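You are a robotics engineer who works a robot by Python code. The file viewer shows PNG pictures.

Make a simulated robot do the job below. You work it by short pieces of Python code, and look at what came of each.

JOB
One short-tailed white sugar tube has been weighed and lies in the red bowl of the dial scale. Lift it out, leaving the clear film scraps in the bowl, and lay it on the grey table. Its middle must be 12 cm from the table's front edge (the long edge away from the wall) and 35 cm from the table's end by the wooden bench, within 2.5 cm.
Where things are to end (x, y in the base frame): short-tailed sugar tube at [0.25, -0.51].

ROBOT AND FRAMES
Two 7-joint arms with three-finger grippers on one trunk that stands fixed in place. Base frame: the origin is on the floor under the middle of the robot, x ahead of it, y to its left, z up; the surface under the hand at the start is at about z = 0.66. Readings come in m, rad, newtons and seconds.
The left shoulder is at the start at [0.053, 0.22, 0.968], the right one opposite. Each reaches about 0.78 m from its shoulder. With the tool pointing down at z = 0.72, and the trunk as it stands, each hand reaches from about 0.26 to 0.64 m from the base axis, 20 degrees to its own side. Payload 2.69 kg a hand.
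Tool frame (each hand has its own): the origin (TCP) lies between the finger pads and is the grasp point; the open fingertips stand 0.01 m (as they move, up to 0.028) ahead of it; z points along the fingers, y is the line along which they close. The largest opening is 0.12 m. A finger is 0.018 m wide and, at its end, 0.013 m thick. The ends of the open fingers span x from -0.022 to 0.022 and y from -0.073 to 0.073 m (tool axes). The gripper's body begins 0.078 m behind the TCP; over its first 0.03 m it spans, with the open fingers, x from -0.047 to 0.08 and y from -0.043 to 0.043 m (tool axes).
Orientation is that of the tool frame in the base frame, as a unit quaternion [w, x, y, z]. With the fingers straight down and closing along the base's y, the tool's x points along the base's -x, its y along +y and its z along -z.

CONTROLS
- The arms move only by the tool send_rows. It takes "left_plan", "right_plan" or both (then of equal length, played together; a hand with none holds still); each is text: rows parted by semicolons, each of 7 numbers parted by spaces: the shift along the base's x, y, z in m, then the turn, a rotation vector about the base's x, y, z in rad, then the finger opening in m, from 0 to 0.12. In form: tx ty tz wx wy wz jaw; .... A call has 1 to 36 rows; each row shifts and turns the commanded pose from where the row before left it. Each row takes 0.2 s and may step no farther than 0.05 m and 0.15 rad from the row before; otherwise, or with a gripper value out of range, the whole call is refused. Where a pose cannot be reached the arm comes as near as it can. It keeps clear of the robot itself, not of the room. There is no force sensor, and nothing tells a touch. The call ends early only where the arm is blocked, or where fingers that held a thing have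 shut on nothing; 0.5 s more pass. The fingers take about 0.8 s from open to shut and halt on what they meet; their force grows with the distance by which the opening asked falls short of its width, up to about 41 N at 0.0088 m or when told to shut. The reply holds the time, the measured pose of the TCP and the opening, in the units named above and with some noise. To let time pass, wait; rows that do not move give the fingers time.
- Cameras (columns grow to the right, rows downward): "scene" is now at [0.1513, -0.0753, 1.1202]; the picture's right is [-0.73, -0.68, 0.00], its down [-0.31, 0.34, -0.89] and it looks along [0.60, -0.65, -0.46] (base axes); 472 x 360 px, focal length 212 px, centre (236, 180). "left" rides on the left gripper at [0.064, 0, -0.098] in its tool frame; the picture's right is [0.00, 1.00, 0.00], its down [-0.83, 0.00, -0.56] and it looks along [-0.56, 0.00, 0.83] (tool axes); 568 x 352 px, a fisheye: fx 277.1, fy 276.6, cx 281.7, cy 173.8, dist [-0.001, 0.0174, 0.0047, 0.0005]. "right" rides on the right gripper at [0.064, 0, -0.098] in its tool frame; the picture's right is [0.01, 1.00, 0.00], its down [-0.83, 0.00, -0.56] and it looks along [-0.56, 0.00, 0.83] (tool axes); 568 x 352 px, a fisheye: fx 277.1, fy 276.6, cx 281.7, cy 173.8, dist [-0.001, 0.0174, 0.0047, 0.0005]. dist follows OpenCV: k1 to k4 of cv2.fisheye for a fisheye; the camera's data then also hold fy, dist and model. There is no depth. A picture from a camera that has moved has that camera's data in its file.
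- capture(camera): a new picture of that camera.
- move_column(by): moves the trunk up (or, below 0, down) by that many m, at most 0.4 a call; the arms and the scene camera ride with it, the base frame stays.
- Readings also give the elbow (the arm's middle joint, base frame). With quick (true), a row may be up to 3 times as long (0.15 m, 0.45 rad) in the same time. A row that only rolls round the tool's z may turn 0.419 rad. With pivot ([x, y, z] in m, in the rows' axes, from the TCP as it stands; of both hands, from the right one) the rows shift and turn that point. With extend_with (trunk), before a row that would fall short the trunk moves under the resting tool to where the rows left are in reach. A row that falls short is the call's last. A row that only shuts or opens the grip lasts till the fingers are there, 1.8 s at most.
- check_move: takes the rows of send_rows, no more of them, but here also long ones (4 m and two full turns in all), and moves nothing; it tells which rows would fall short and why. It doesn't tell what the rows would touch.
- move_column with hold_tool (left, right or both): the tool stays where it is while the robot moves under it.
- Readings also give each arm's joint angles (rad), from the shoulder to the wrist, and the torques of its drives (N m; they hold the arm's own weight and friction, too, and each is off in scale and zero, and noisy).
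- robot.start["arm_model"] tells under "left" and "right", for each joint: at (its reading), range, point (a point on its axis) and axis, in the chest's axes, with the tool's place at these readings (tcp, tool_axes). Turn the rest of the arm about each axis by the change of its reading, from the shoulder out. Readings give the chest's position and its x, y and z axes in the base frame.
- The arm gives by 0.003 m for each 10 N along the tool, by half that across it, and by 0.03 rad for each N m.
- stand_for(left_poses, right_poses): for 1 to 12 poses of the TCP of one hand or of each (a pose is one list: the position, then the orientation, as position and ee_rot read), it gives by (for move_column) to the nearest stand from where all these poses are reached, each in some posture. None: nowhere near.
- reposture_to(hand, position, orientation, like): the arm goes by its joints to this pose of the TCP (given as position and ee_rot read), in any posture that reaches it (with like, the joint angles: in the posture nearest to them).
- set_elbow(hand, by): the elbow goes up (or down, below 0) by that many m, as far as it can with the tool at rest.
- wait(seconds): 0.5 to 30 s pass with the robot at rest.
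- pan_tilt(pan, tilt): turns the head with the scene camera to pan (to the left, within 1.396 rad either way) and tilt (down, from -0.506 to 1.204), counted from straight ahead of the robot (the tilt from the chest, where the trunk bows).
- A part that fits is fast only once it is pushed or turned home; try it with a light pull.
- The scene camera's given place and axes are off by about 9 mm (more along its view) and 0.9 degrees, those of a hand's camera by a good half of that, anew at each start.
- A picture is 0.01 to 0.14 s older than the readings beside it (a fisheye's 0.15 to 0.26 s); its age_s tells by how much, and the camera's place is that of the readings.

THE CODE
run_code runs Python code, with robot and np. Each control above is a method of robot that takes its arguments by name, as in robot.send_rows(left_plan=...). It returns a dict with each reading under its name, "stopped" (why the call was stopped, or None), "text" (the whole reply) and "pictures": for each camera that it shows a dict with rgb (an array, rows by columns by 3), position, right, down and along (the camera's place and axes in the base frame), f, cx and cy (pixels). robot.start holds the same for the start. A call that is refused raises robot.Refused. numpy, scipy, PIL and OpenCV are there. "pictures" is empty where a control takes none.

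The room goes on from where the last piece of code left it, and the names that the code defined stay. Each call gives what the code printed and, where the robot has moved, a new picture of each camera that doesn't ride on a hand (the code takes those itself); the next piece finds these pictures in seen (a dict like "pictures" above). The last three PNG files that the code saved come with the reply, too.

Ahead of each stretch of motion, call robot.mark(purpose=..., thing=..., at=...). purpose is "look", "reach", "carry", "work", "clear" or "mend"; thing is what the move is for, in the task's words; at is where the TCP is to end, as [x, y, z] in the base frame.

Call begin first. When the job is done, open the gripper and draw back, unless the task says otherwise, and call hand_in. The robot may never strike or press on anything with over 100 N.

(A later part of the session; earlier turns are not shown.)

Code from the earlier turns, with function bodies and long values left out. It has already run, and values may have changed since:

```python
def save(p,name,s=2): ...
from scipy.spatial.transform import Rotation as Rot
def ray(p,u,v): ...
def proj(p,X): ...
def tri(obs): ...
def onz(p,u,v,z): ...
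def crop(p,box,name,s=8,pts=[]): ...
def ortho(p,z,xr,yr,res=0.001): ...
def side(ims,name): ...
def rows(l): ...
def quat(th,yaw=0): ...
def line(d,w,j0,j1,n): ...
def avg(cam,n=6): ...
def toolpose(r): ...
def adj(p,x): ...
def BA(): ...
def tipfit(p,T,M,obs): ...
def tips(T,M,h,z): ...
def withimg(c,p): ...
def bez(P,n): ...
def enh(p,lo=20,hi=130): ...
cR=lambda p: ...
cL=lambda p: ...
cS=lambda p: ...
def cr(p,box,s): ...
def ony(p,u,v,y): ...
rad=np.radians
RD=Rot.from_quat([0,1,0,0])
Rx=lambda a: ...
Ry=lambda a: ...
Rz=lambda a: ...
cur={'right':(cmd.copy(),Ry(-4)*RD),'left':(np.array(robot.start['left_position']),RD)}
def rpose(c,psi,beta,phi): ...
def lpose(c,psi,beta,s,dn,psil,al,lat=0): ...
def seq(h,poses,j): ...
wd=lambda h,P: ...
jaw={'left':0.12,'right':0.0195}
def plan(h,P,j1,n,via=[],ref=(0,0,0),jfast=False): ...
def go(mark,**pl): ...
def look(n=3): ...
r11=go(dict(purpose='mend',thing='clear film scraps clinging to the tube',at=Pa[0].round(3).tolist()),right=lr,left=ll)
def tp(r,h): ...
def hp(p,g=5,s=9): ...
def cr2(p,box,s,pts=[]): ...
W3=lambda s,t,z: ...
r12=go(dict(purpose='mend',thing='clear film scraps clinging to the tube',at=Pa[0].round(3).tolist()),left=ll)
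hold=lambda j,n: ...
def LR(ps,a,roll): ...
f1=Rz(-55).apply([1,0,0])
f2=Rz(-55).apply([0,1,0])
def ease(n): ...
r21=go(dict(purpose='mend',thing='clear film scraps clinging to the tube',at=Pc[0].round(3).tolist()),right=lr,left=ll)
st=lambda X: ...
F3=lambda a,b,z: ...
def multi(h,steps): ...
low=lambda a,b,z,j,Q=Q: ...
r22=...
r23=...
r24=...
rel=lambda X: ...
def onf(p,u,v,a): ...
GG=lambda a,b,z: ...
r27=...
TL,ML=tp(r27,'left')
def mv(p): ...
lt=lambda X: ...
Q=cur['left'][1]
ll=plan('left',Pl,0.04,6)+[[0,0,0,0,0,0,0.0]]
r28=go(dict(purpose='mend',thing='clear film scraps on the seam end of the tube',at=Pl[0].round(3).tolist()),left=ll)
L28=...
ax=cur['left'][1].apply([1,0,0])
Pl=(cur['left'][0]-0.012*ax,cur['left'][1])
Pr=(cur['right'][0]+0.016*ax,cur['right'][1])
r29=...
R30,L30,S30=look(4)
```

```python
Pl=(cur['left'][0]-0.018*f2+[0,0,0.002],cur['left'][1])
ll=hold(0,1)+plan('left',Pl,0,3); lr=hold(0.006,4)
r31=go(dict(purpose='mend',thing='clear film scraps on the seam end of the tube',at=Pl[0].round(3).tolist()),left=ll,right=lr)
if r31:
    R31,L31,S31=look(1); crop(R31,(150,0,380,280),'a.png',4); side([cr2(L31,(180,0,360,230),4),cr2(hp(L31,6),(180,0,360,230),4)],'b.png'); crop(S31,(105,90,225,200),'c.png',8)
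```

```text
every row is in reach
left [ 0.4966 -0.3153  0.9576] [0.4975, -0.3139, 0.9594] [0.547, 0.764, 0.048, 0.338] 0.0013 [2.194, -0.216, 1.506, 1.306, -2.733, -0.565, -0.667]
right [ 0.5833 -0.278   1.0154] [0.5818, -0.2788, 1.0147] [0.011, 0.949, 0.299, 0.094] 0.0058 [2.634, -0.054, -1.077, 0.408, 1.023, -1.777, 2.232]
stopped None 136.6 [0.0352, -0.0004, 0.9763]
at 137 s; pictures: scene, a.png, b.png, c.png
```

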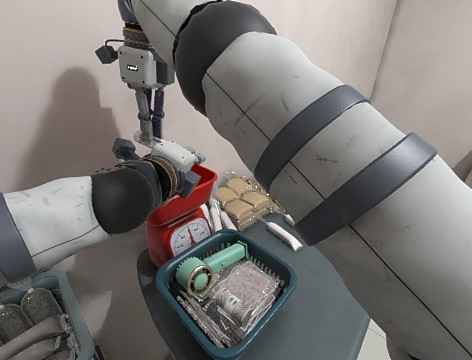

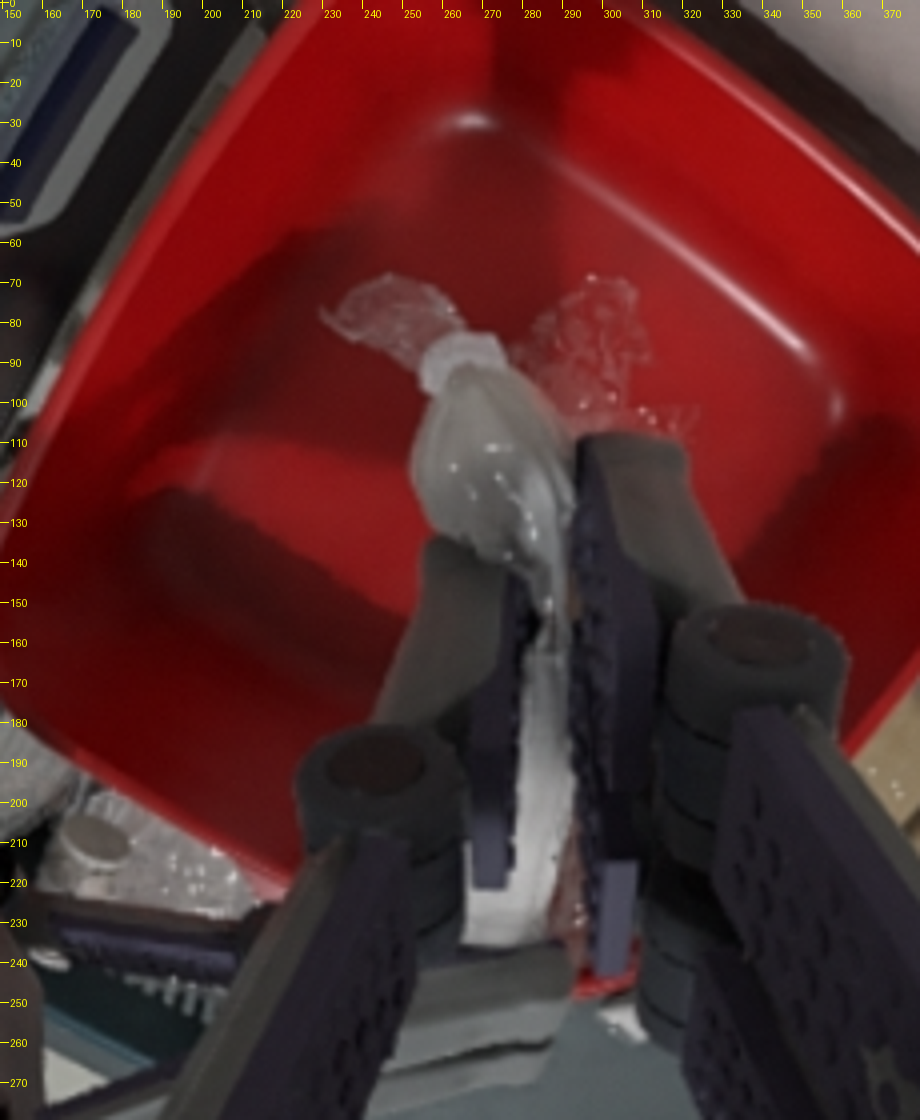

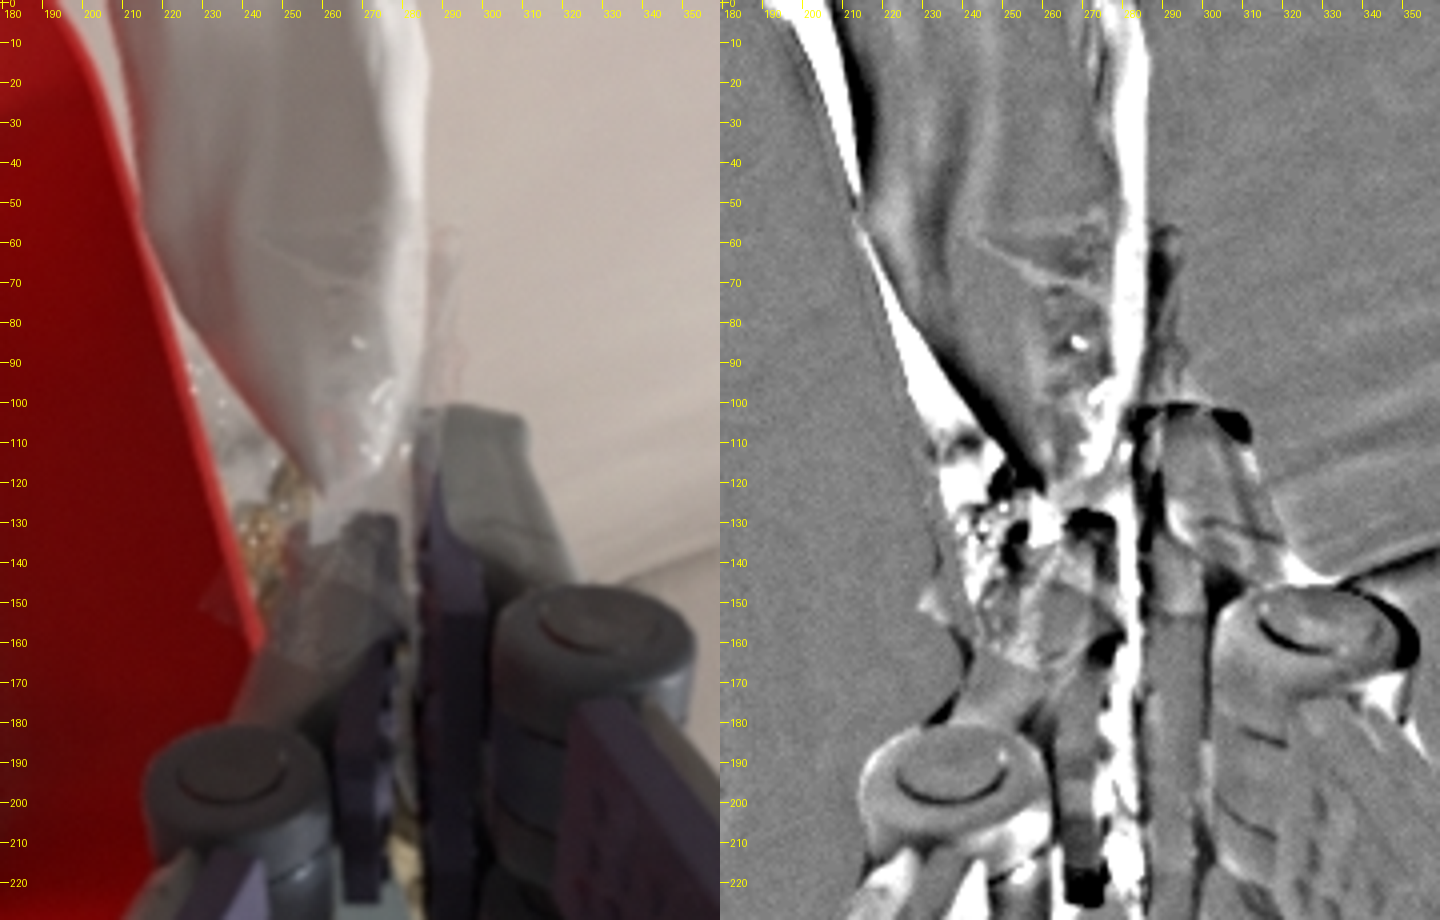

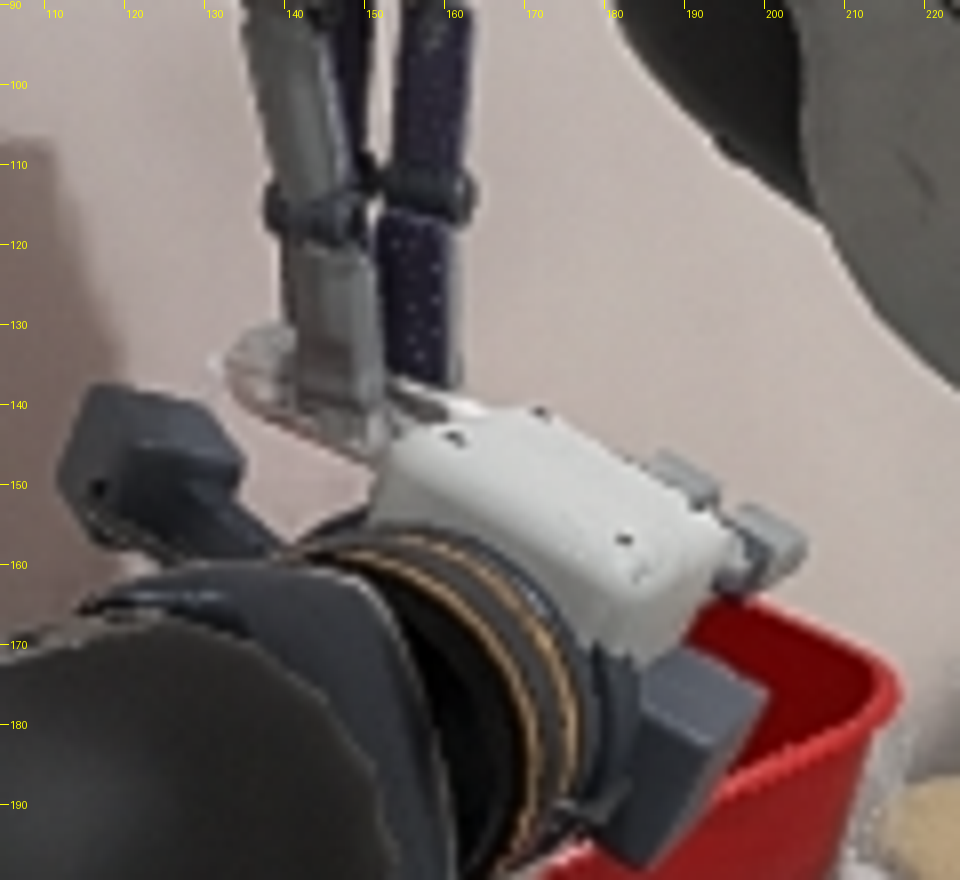

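```python
for n,q in dict(r11=r11,r12=r12,r21=r21,r22=r22,r23=r23,r24=r24,r27=r27,r28=r28,r29=r29,r31=r31).items():
    print(n,q['right_joint torques'],q['left_joint torques'])
R32,L32,S32=look(1)
side([cr2(R32,(200,50,360,280),4),cr2(S32,(105,100,205,190),10)],'a.png'); save(L32,'b.png',2)
```

```text
r11 [13.44, -1.73, -0.46, -6.01, 0.46, 0.0, 0.19] [12.15, 3.13, 7.85, -2.43, -1.16, 0.21, 0.08]
r12 [13.79, -1.78, -0.59, -5.63, 0.47, 0.11, 0.13] [13.57, 2.77, 6.9, -2.42, -0.88, 0.63, 0.15]
r21 [14.37, -0.13, -2.61, -4.4, -0.03, 0.04, 0.08] [13.69, 3.9, 6.69, -4.12, -0.45, -0.2, 0.05]
r22 [14.82, -0.44, -2.31, -4.24, -0.01, 0.06, 0.13] [14.7, 3.39, 6.78, -3.49, -0.36, 0.01, 0.08]
r23 [13.69, 0.14, -2.7, -4.1, -0.19, -0.07, 0.2] [15.84, 4.68, 5.62, -5.17, -0.19, -0.08, 0.07]
r24 [14.85, -0.4, -2.68, -4.26, -0.02, 0.04, 0.1] [15.14, 3.84, 4.85, -5.13, 0.0, -0.08, 0.0]
r27 [14.96, -0.28, -3.16, -3.85, -0.07, 0.37, 0.08] [13.42, 1.83, 8.33, -1.02, -0.94, 0.34, 0.07]
r28 [14.85, 0.03, -3.49, -4.16, -0.12, 0.34, 0.1] [14.02, 1.7, 7.39, -1.22, -0.54, 0.22, 0.07]
r29 [15.6, -0.11, -1.38, -3.81, 0.14, 0.84, 0.05] [13.39, 0.06, 7.51, 0.08, -0.55, 0.7, 0.06]
r31 [14.95, -0.57, -1.37, -4.52, 0.25, 0.88, 0.11] [13.47, -0.59, 7.67, 0.28, -0.69, 0.89, 0.06]
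at 139 s; pictures: a.png, b.png
```

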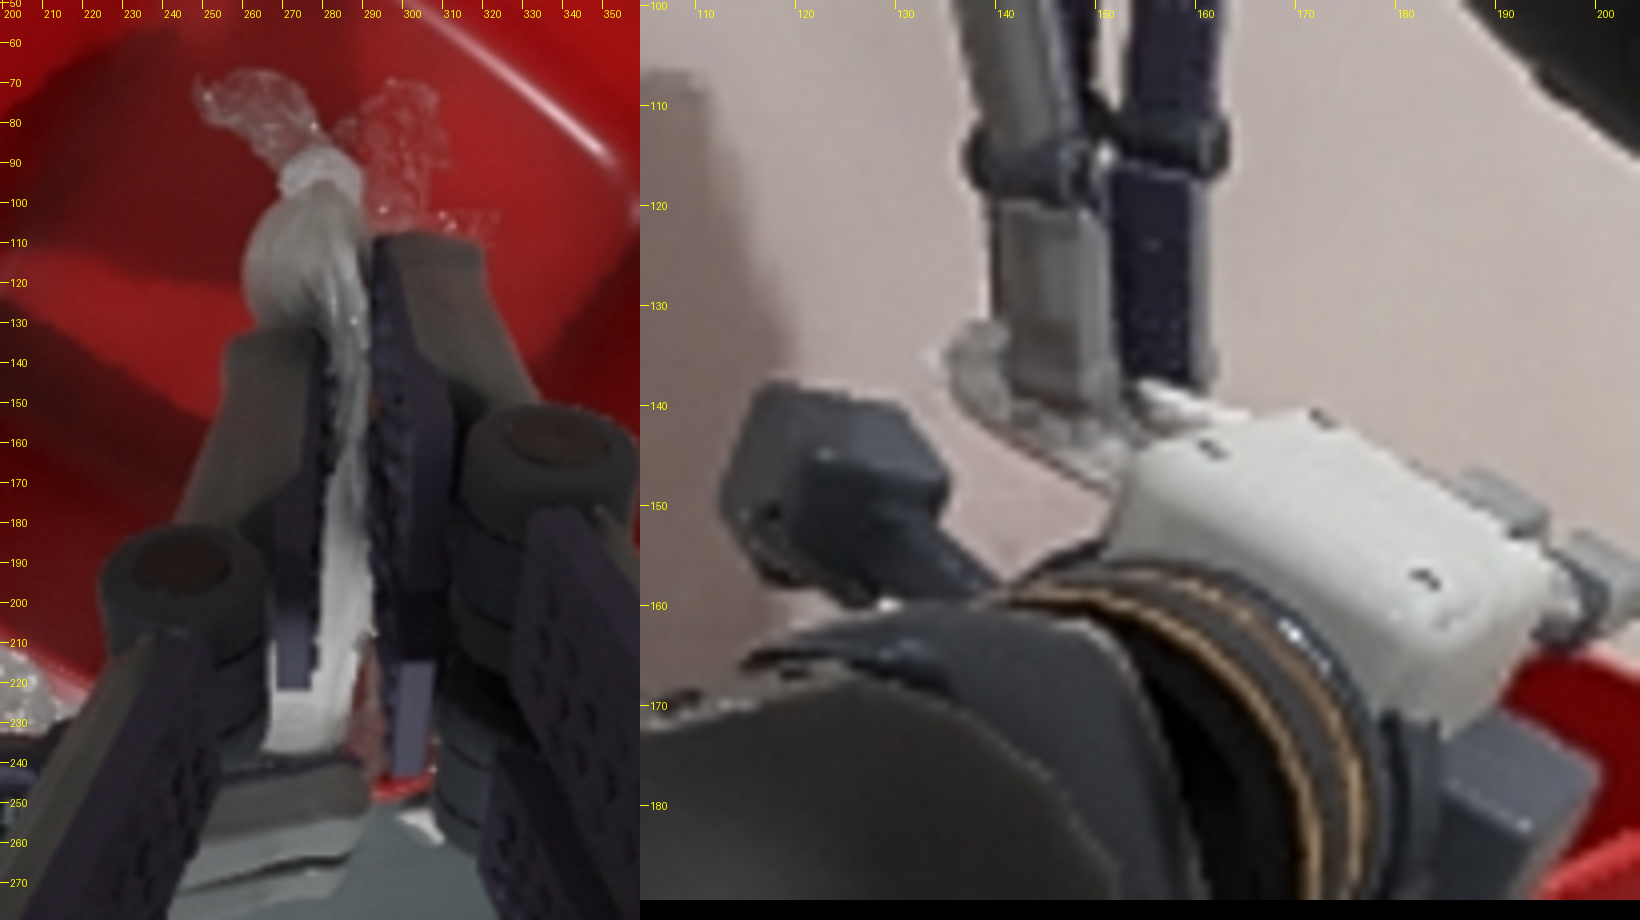

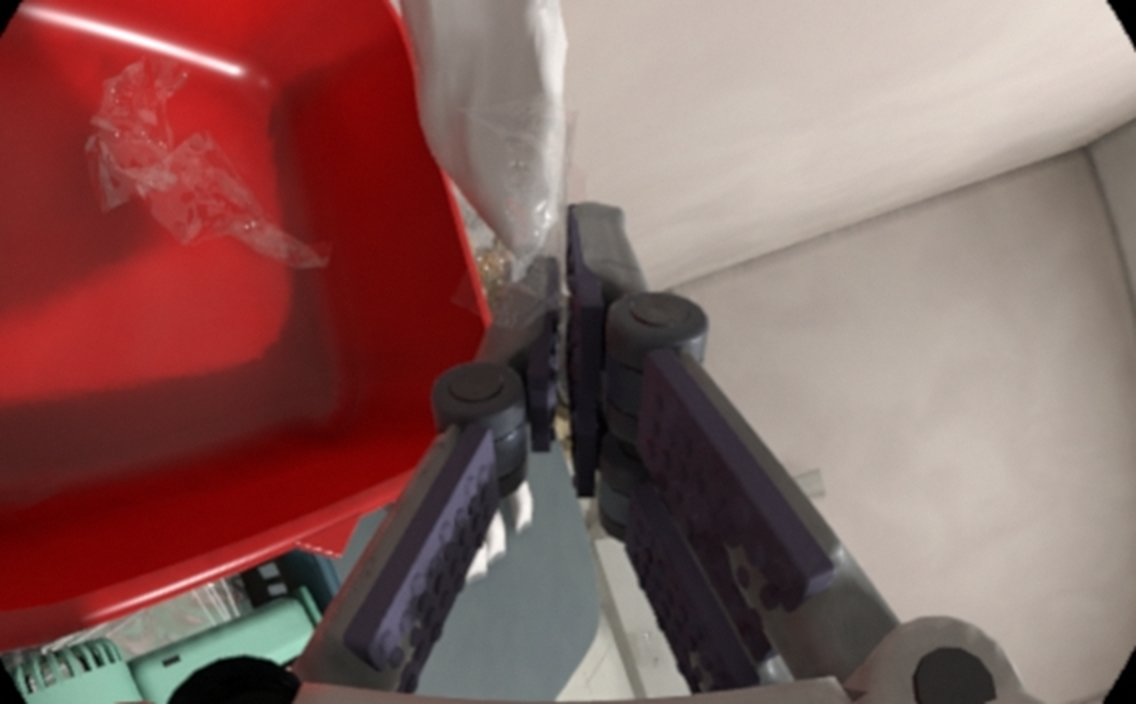

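```python
Pr=(cur['right'][0]+0.002*f2+[0,0,-0.025],cur['right'][1])
lr=hold(0.0,1); jaw['right']=0.0; lr+=plan('right',Pr,0,3)
r33=go(dict(purpose='mend',thing='short-tailed sugar tube',at=Pr[0].round(3).tolist()),right=lr)
if r33:
    print(r33['right_joint torques'],r33['left_joint torques'])
    R33,L33,S33=look(1); side([cr2(R33,(200,50,360,280),4),cr2(S33,(105,100,215,200),9)],'a.png'); save(L33,'b.png',2)
```

```text
every row is in reach
left [ 0.4966 -0.3153  0.9576] [0.4969, -0.3146, 0.9582] [0.548, 0.765, 0.046, 0.336] 0.0013 [2.194, -0.216, 1.506, 1.306, -2.731, -0.562, -0.668]
right [ 0.585  -0.2768  0.9904] [0.5843, -0.2759, 0.9902] [0.011, 0.949, 0.3, 0.095] 0.0015 [2.644, -0.148, -1.065, 0.628, 1.019, -1.676, 2.135]
stopped None 142.7 [0.0353, -0.0004, 0.9763]
[14.72, -0.11, -2.96, -4.08, -0.09, 0.35, 0.14] [13.81, 2.12, 7.35, -1.0, -0.75, 0.25, 0.01]
at 143 s; pictures: scene, a.png, b.png
```

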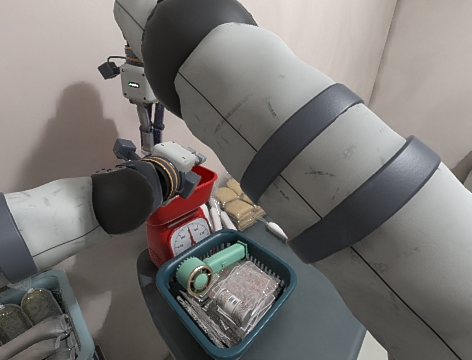

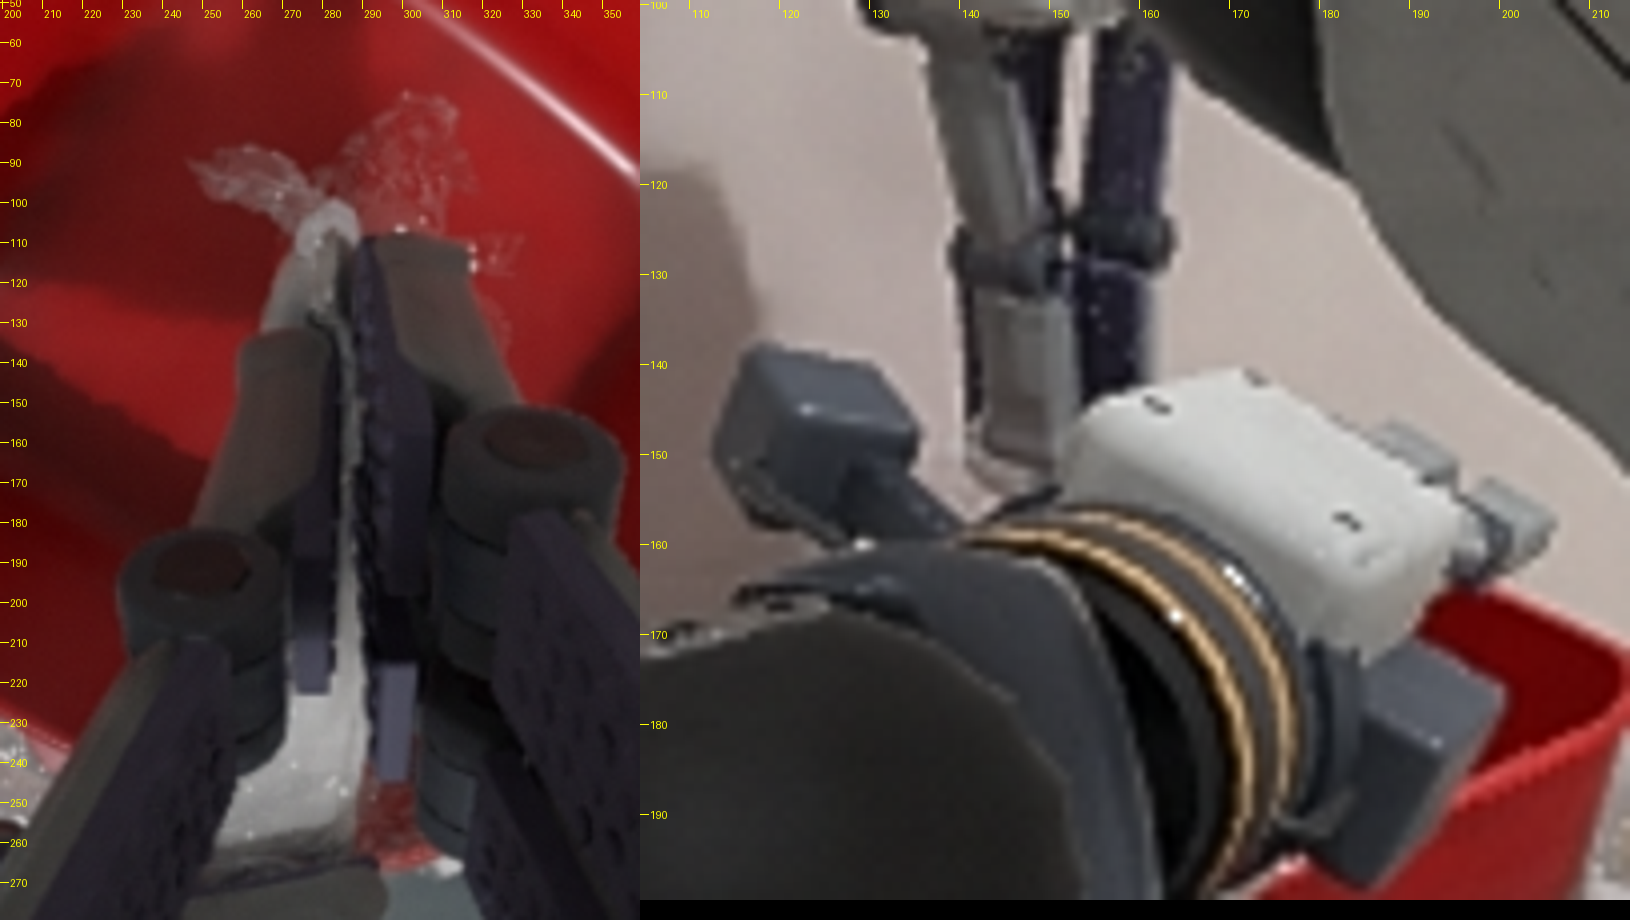

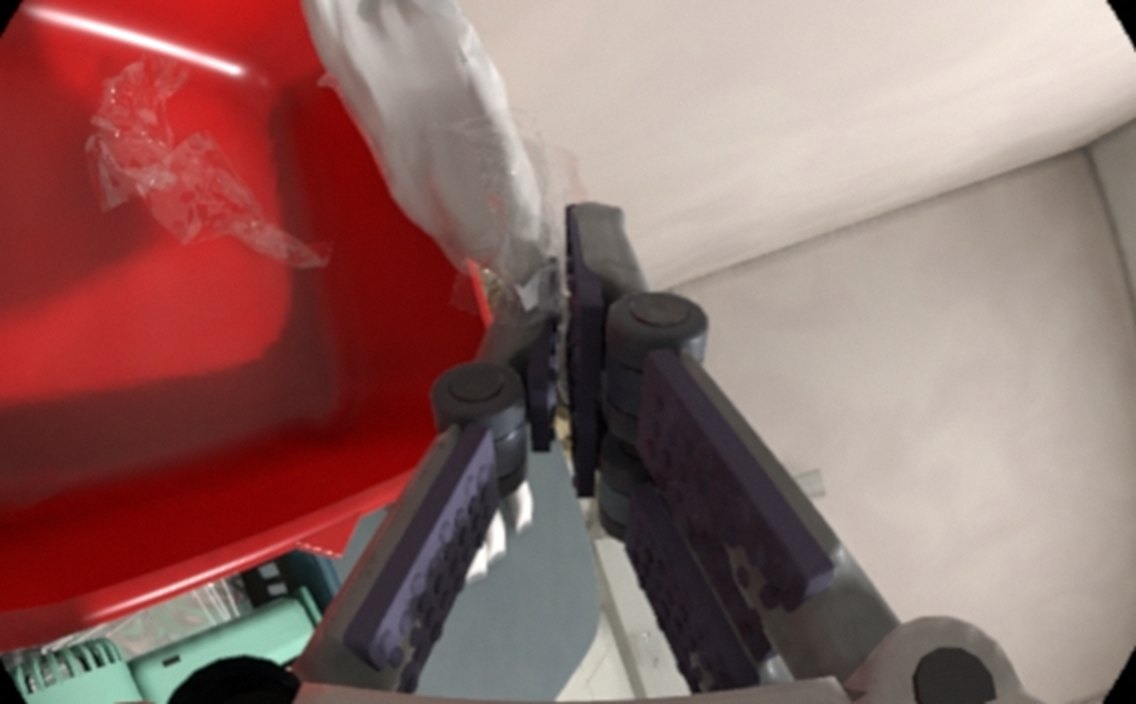

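```python
dd=np.array([0.0,0.025,0.03]); ref=np.array([0,0,0.022])
tipR=cur['right'][0]+cur['right'][1].apply(ref)
Rr=Rot.from_rotvec(f1*rad(12))*cur['right'][1]; print(Rr.apply([0,0,1]))
Pr=(tipR+dd+0.024*f2-Rr.apply(ref),Rr); Pl=(cur['left'][0]+dd,cur['left'][1]); print(wd('right',Pr))
r34=go(dict(purpose='mend',thing='clear film scraps on the seam end of the tube',at=Pr[0].round(3).tolist()),right=plan('right',Pr,0,6,ref=ref),left=plan('left',Pl,0,6))
if r34:
    print(r34['right_joint torques'],r34['left_joint torques'])
    R34,L34,S34=look(1); side([cr2(R34,(200,50,360,330),3),cr2(S34,(95,80,215,200),9)],'a.png'); save(L34,'b.png',2)
```

```text
[ 0.35473974  0.14904383 -0.92300902]
0.5371109646530914
every row is in reach
left [ 0.4966 -0.2903  0.9876] [0.4973, -0.2896, 0.9885] [0.548, 0.764, 0.049, 0.336] 0.0013 [2.253, -0.124, 1.536, 1.405, -2.642, -0.585, -0.71]
right [ 0.601  -0.2406  1.0191] [0.6005, -0.2414, 1.0195] [-0.019, 0.937, 0.29, 0.192] 0.0015 [2.744, -0.229, -1.0, 0.805, 1.124, -1.541, 2.112]
stopped None 146.6 [0.0359, -0.0002, 0.9772]
[14.42, -0.43, -2.45, -5.27, 0.7, 1.06, 0.17] [14.12, -0.19, 8.37, 0.46, -0.68, 1.37, 0.03]
at 147 s; pictures: scene, a.png, b.png
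```

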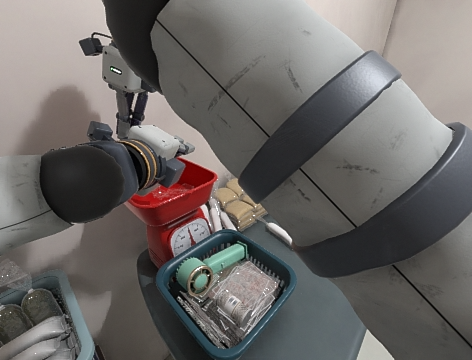

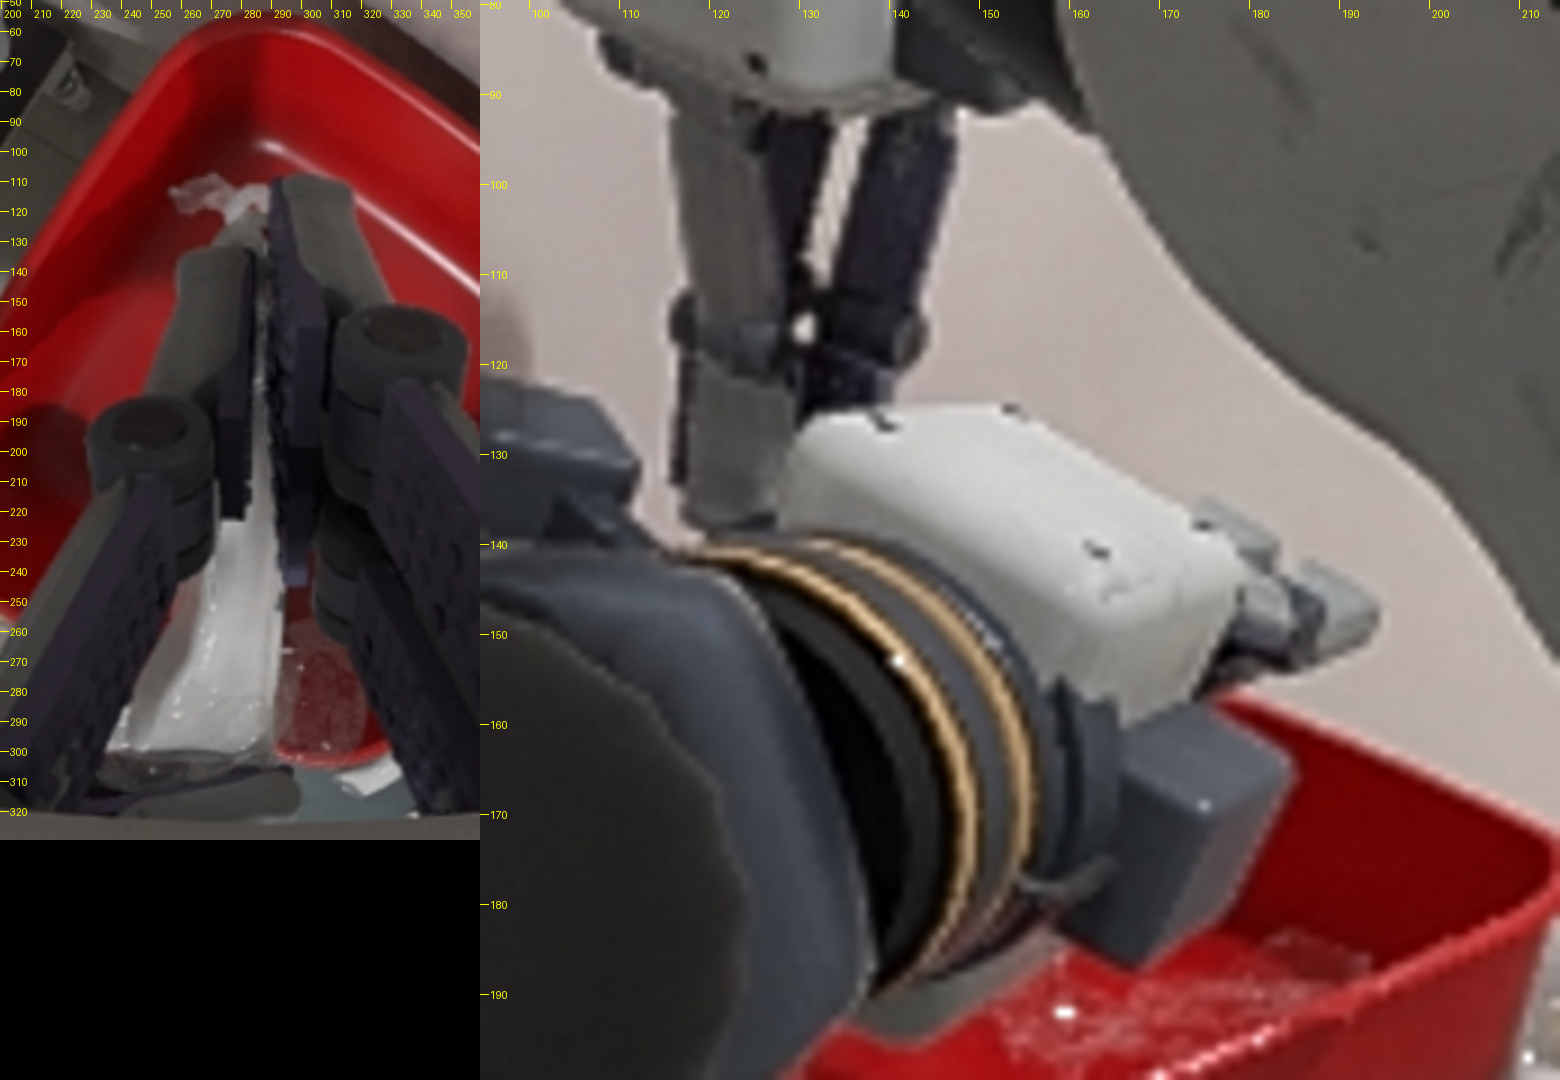

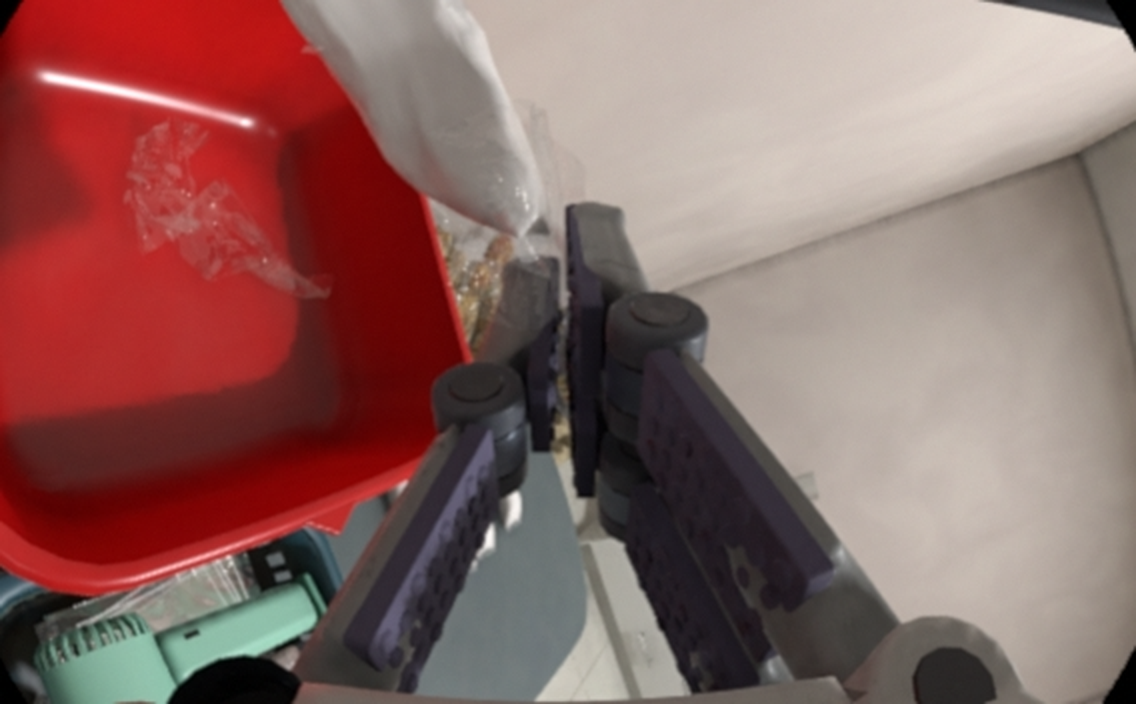

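```python
side([cr2(R34,(220,230,335,325),8),cr2(hp(R34,5,6),(220,230,335,325),8)],'a.png')
side([cr2(L34,(140,0,310,190),5),cr2(hp(L34,6,10),(140,0,310,190),5)],'b.png')
R35,L35,S35=look(1)
side([cr2(R35,(220,90,340,325),4),cr2(L35,(140,0,310,190),5)],'c.png')
```

```text
at 149 s; pictures: a.png, b.png, c.png
```

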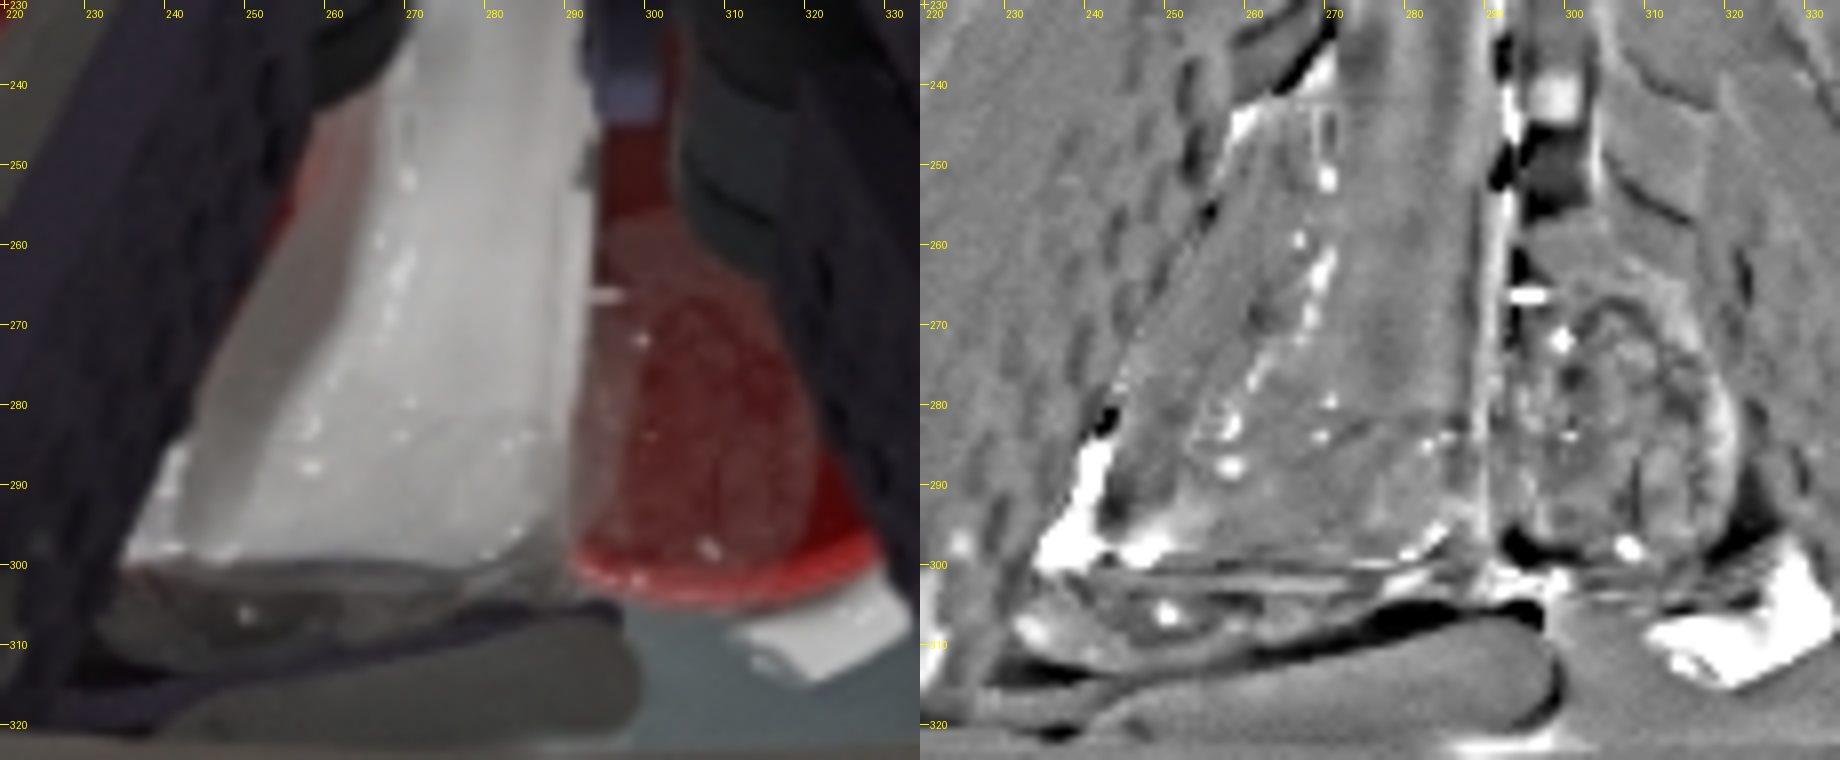

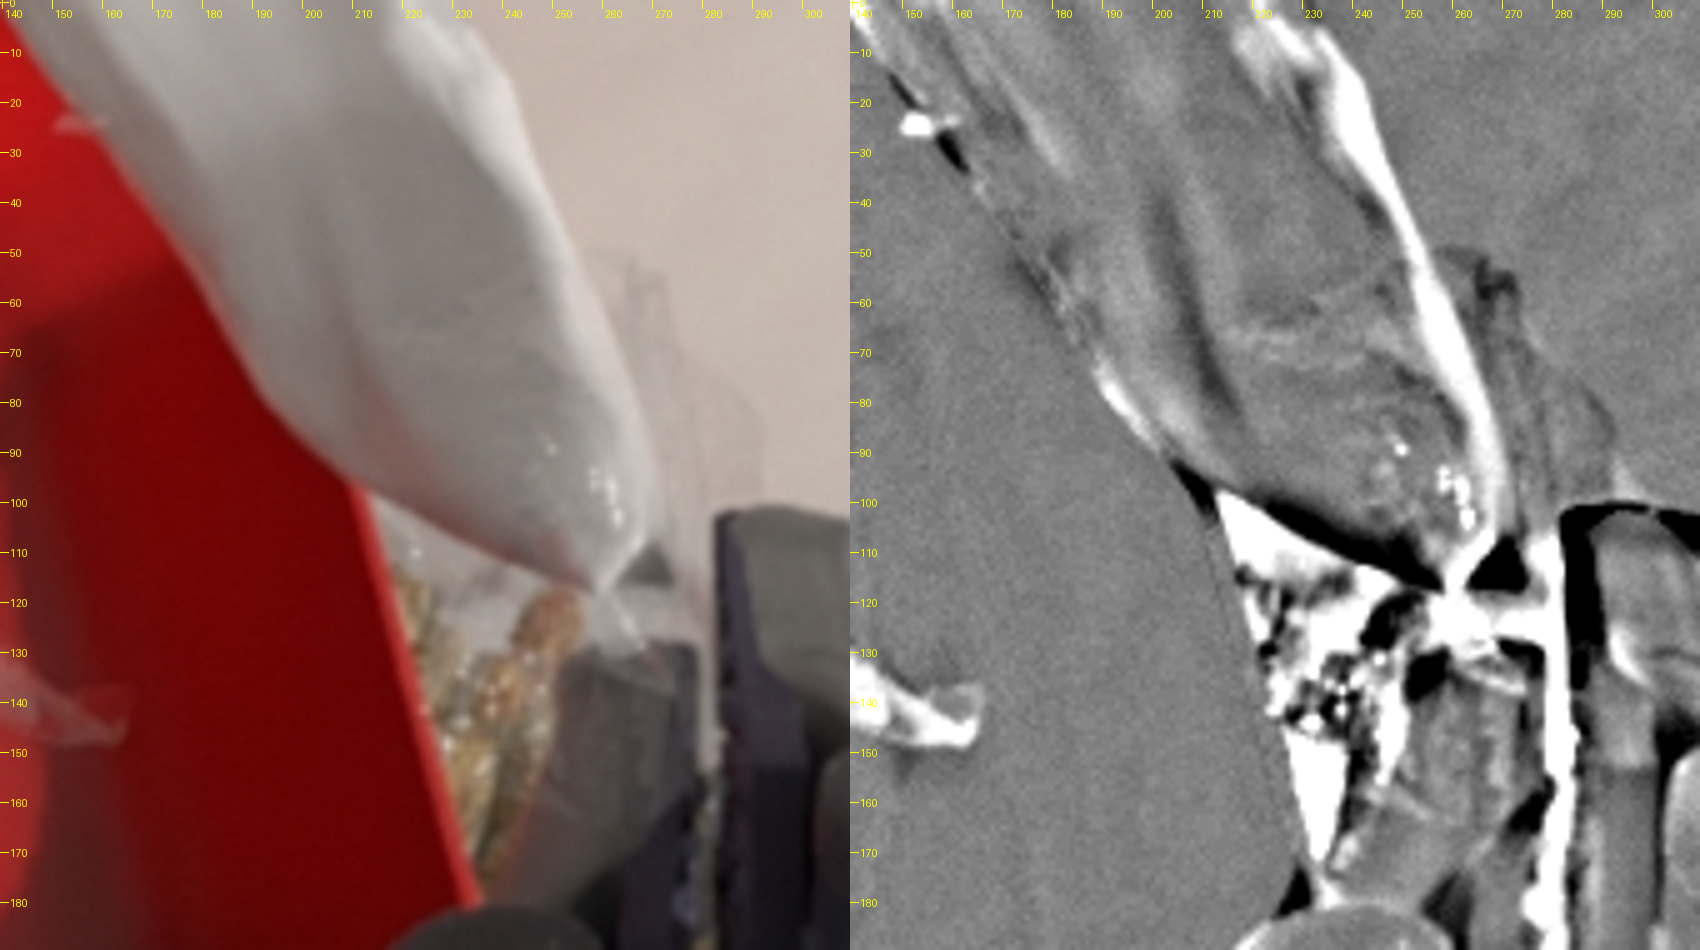

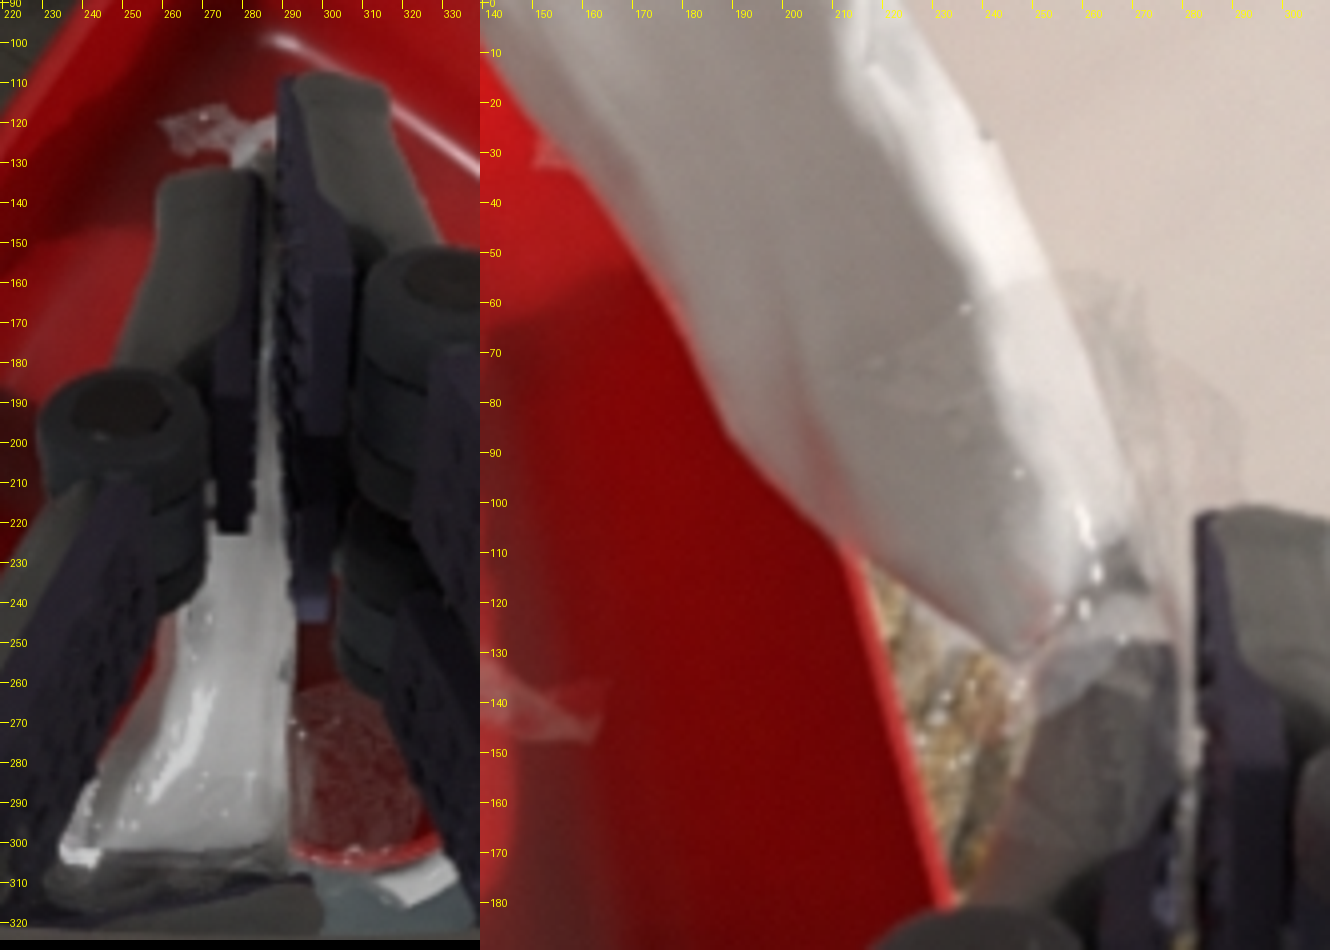

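```python
Q=LR(-55,10,55); Pl=(np.array([0.512,-0.285,1.045])-Q.apply([0,0,0.01]),Q)
Rr=Rx(2)*Ry(-10)*Rz(-145)*RD; Pr=(np.array([0.585,-0.234,0.972])-Rr.apply(ref),Rr); print(wd('right',Pr))
ll=plan('left',Pl,0,12)+hold(0,1); lr=plan('right',Pr,0,12,ref=ref)+hold(0.04,1)
r36=go(dict(purpose='mend',thing='short-tailed sugar tube, to grip it anew',at=Pr[0].round(3).tolist()),right=lr,left=ll)
if r36:
    R36,L36,S36=look(1); save(R36,'a.png',2); save(L36,'b.png',2); crop(S36,(90,70,240,230),'c.png',6)
```

```text
0.5471527929894907
every row is in reach
left [ 0.5064 -0.2769  1.0467] [0.5054, -0.277, 1.0467] [0.643, 0.628, 0.438, 0.001] 0.0013 [2.101, -0.148, 1.93, 1.347, -2.431, -0.749, -0.175]
right [ 0.5812 -0.2348  0.9937] [0.5803, -0.2348, 0.9944] [0.011, 0.95, 0.299, 0.087] 0.0396 [2.67, -0.243, -1.031, 0.675, 1.007, -1.681, 2.197]
stopped None 154.4 [0.0353, 0.0005, 0.9753]
at 154 s; pictures: scene, a.png, b.png, c.png
```

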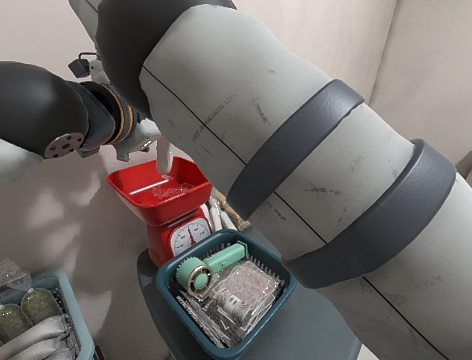

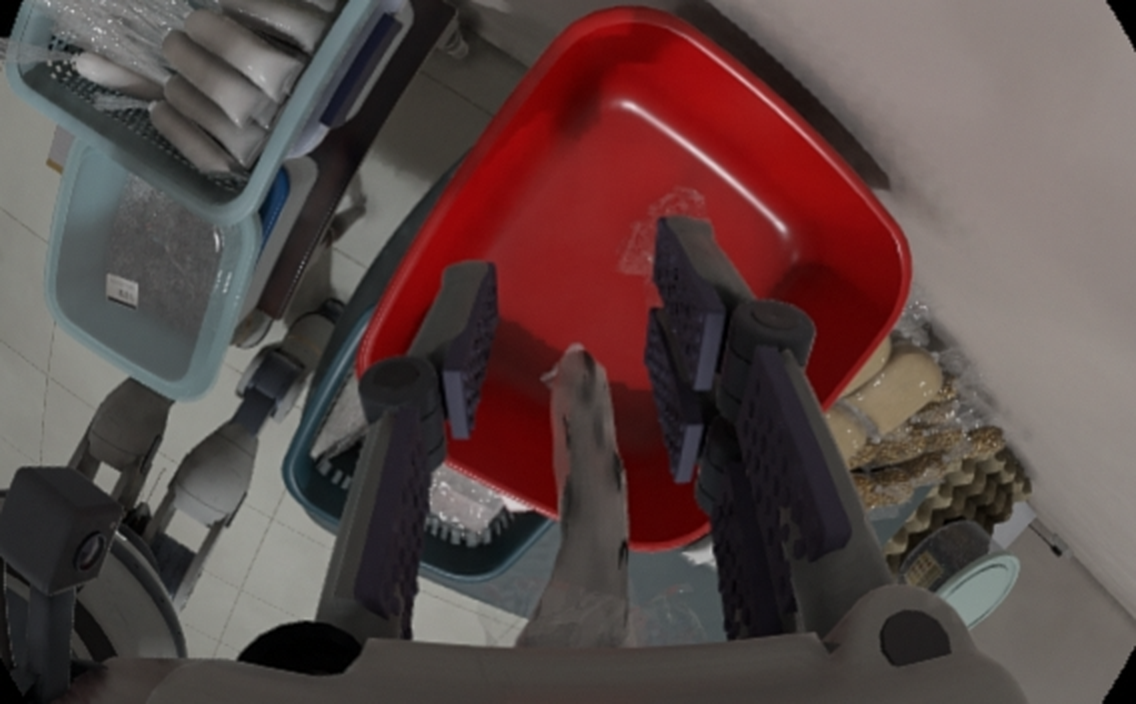

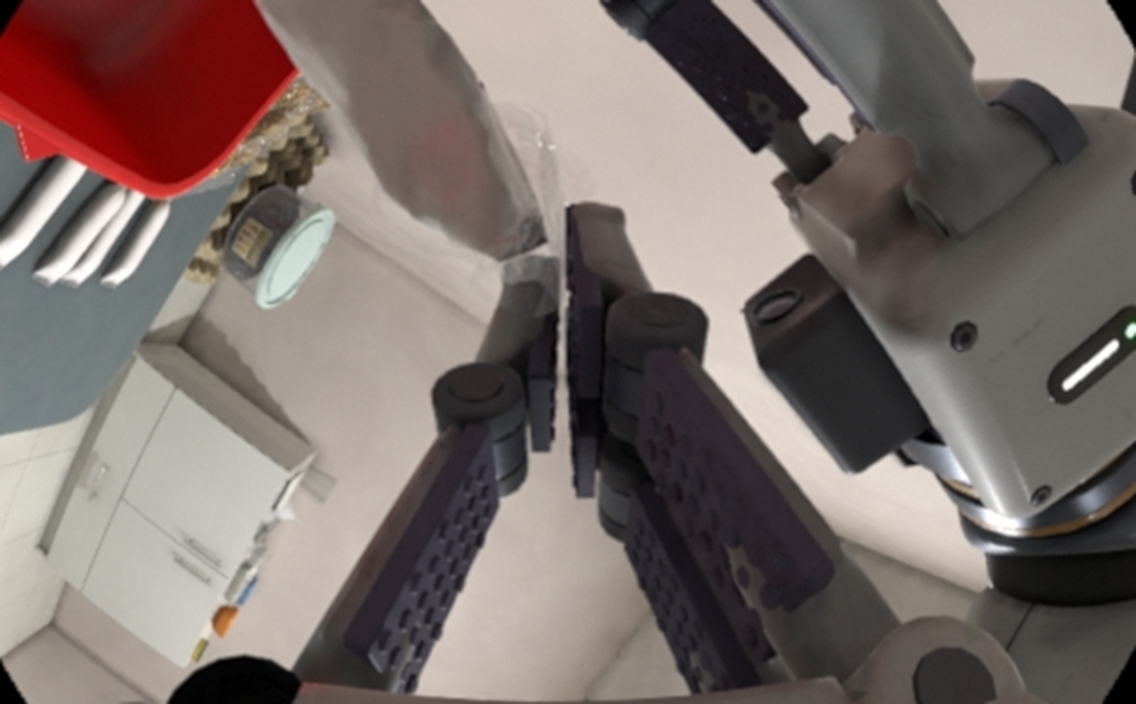

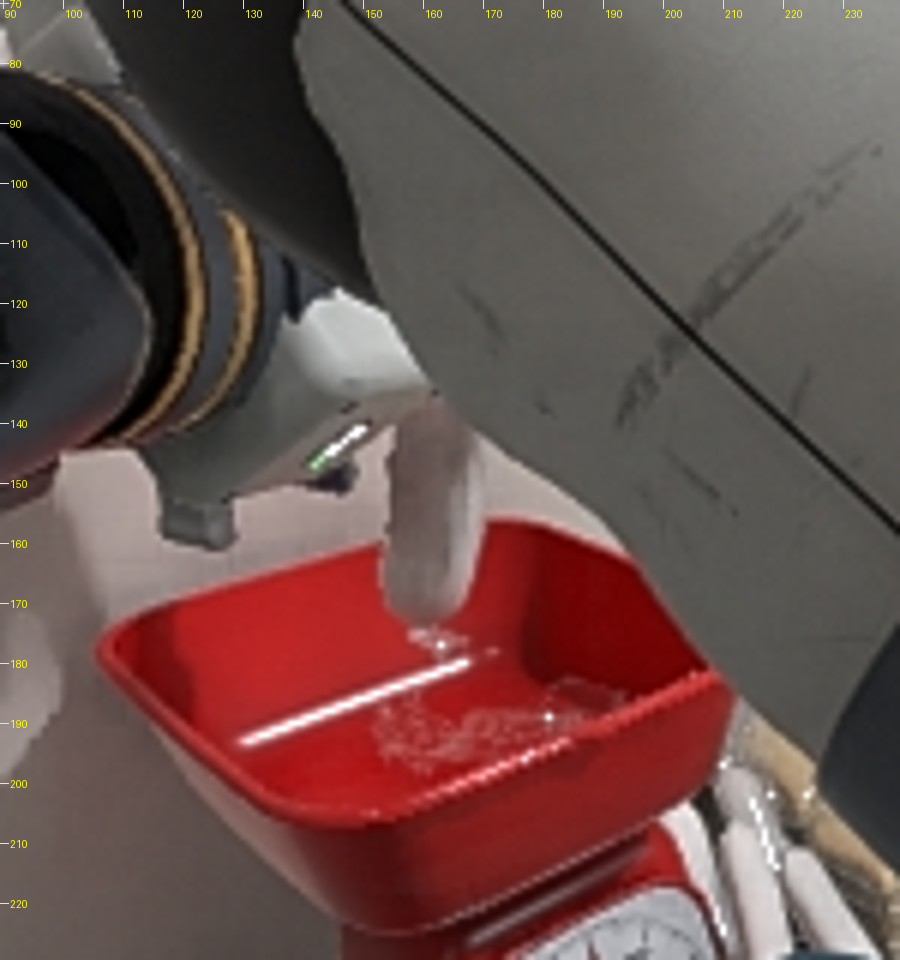

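```python
R37,L37,S37=look(3)
side([cr2(L37,(110,0,320,200),4),cr2(hp(L37,6,10),(110,0,320,200),4)],'a.png')
side([cr2(R37,(240,160,370,330),6),cr2(S37,(130,115,200,200),12)],'b.png')
side([cr2(hp(p,6,10),(130,0,310,190),3) for p in (L28,L33,L35)],'c.png')
```

```text
at 157 s; pictures: a.png, b.png, c.png
```

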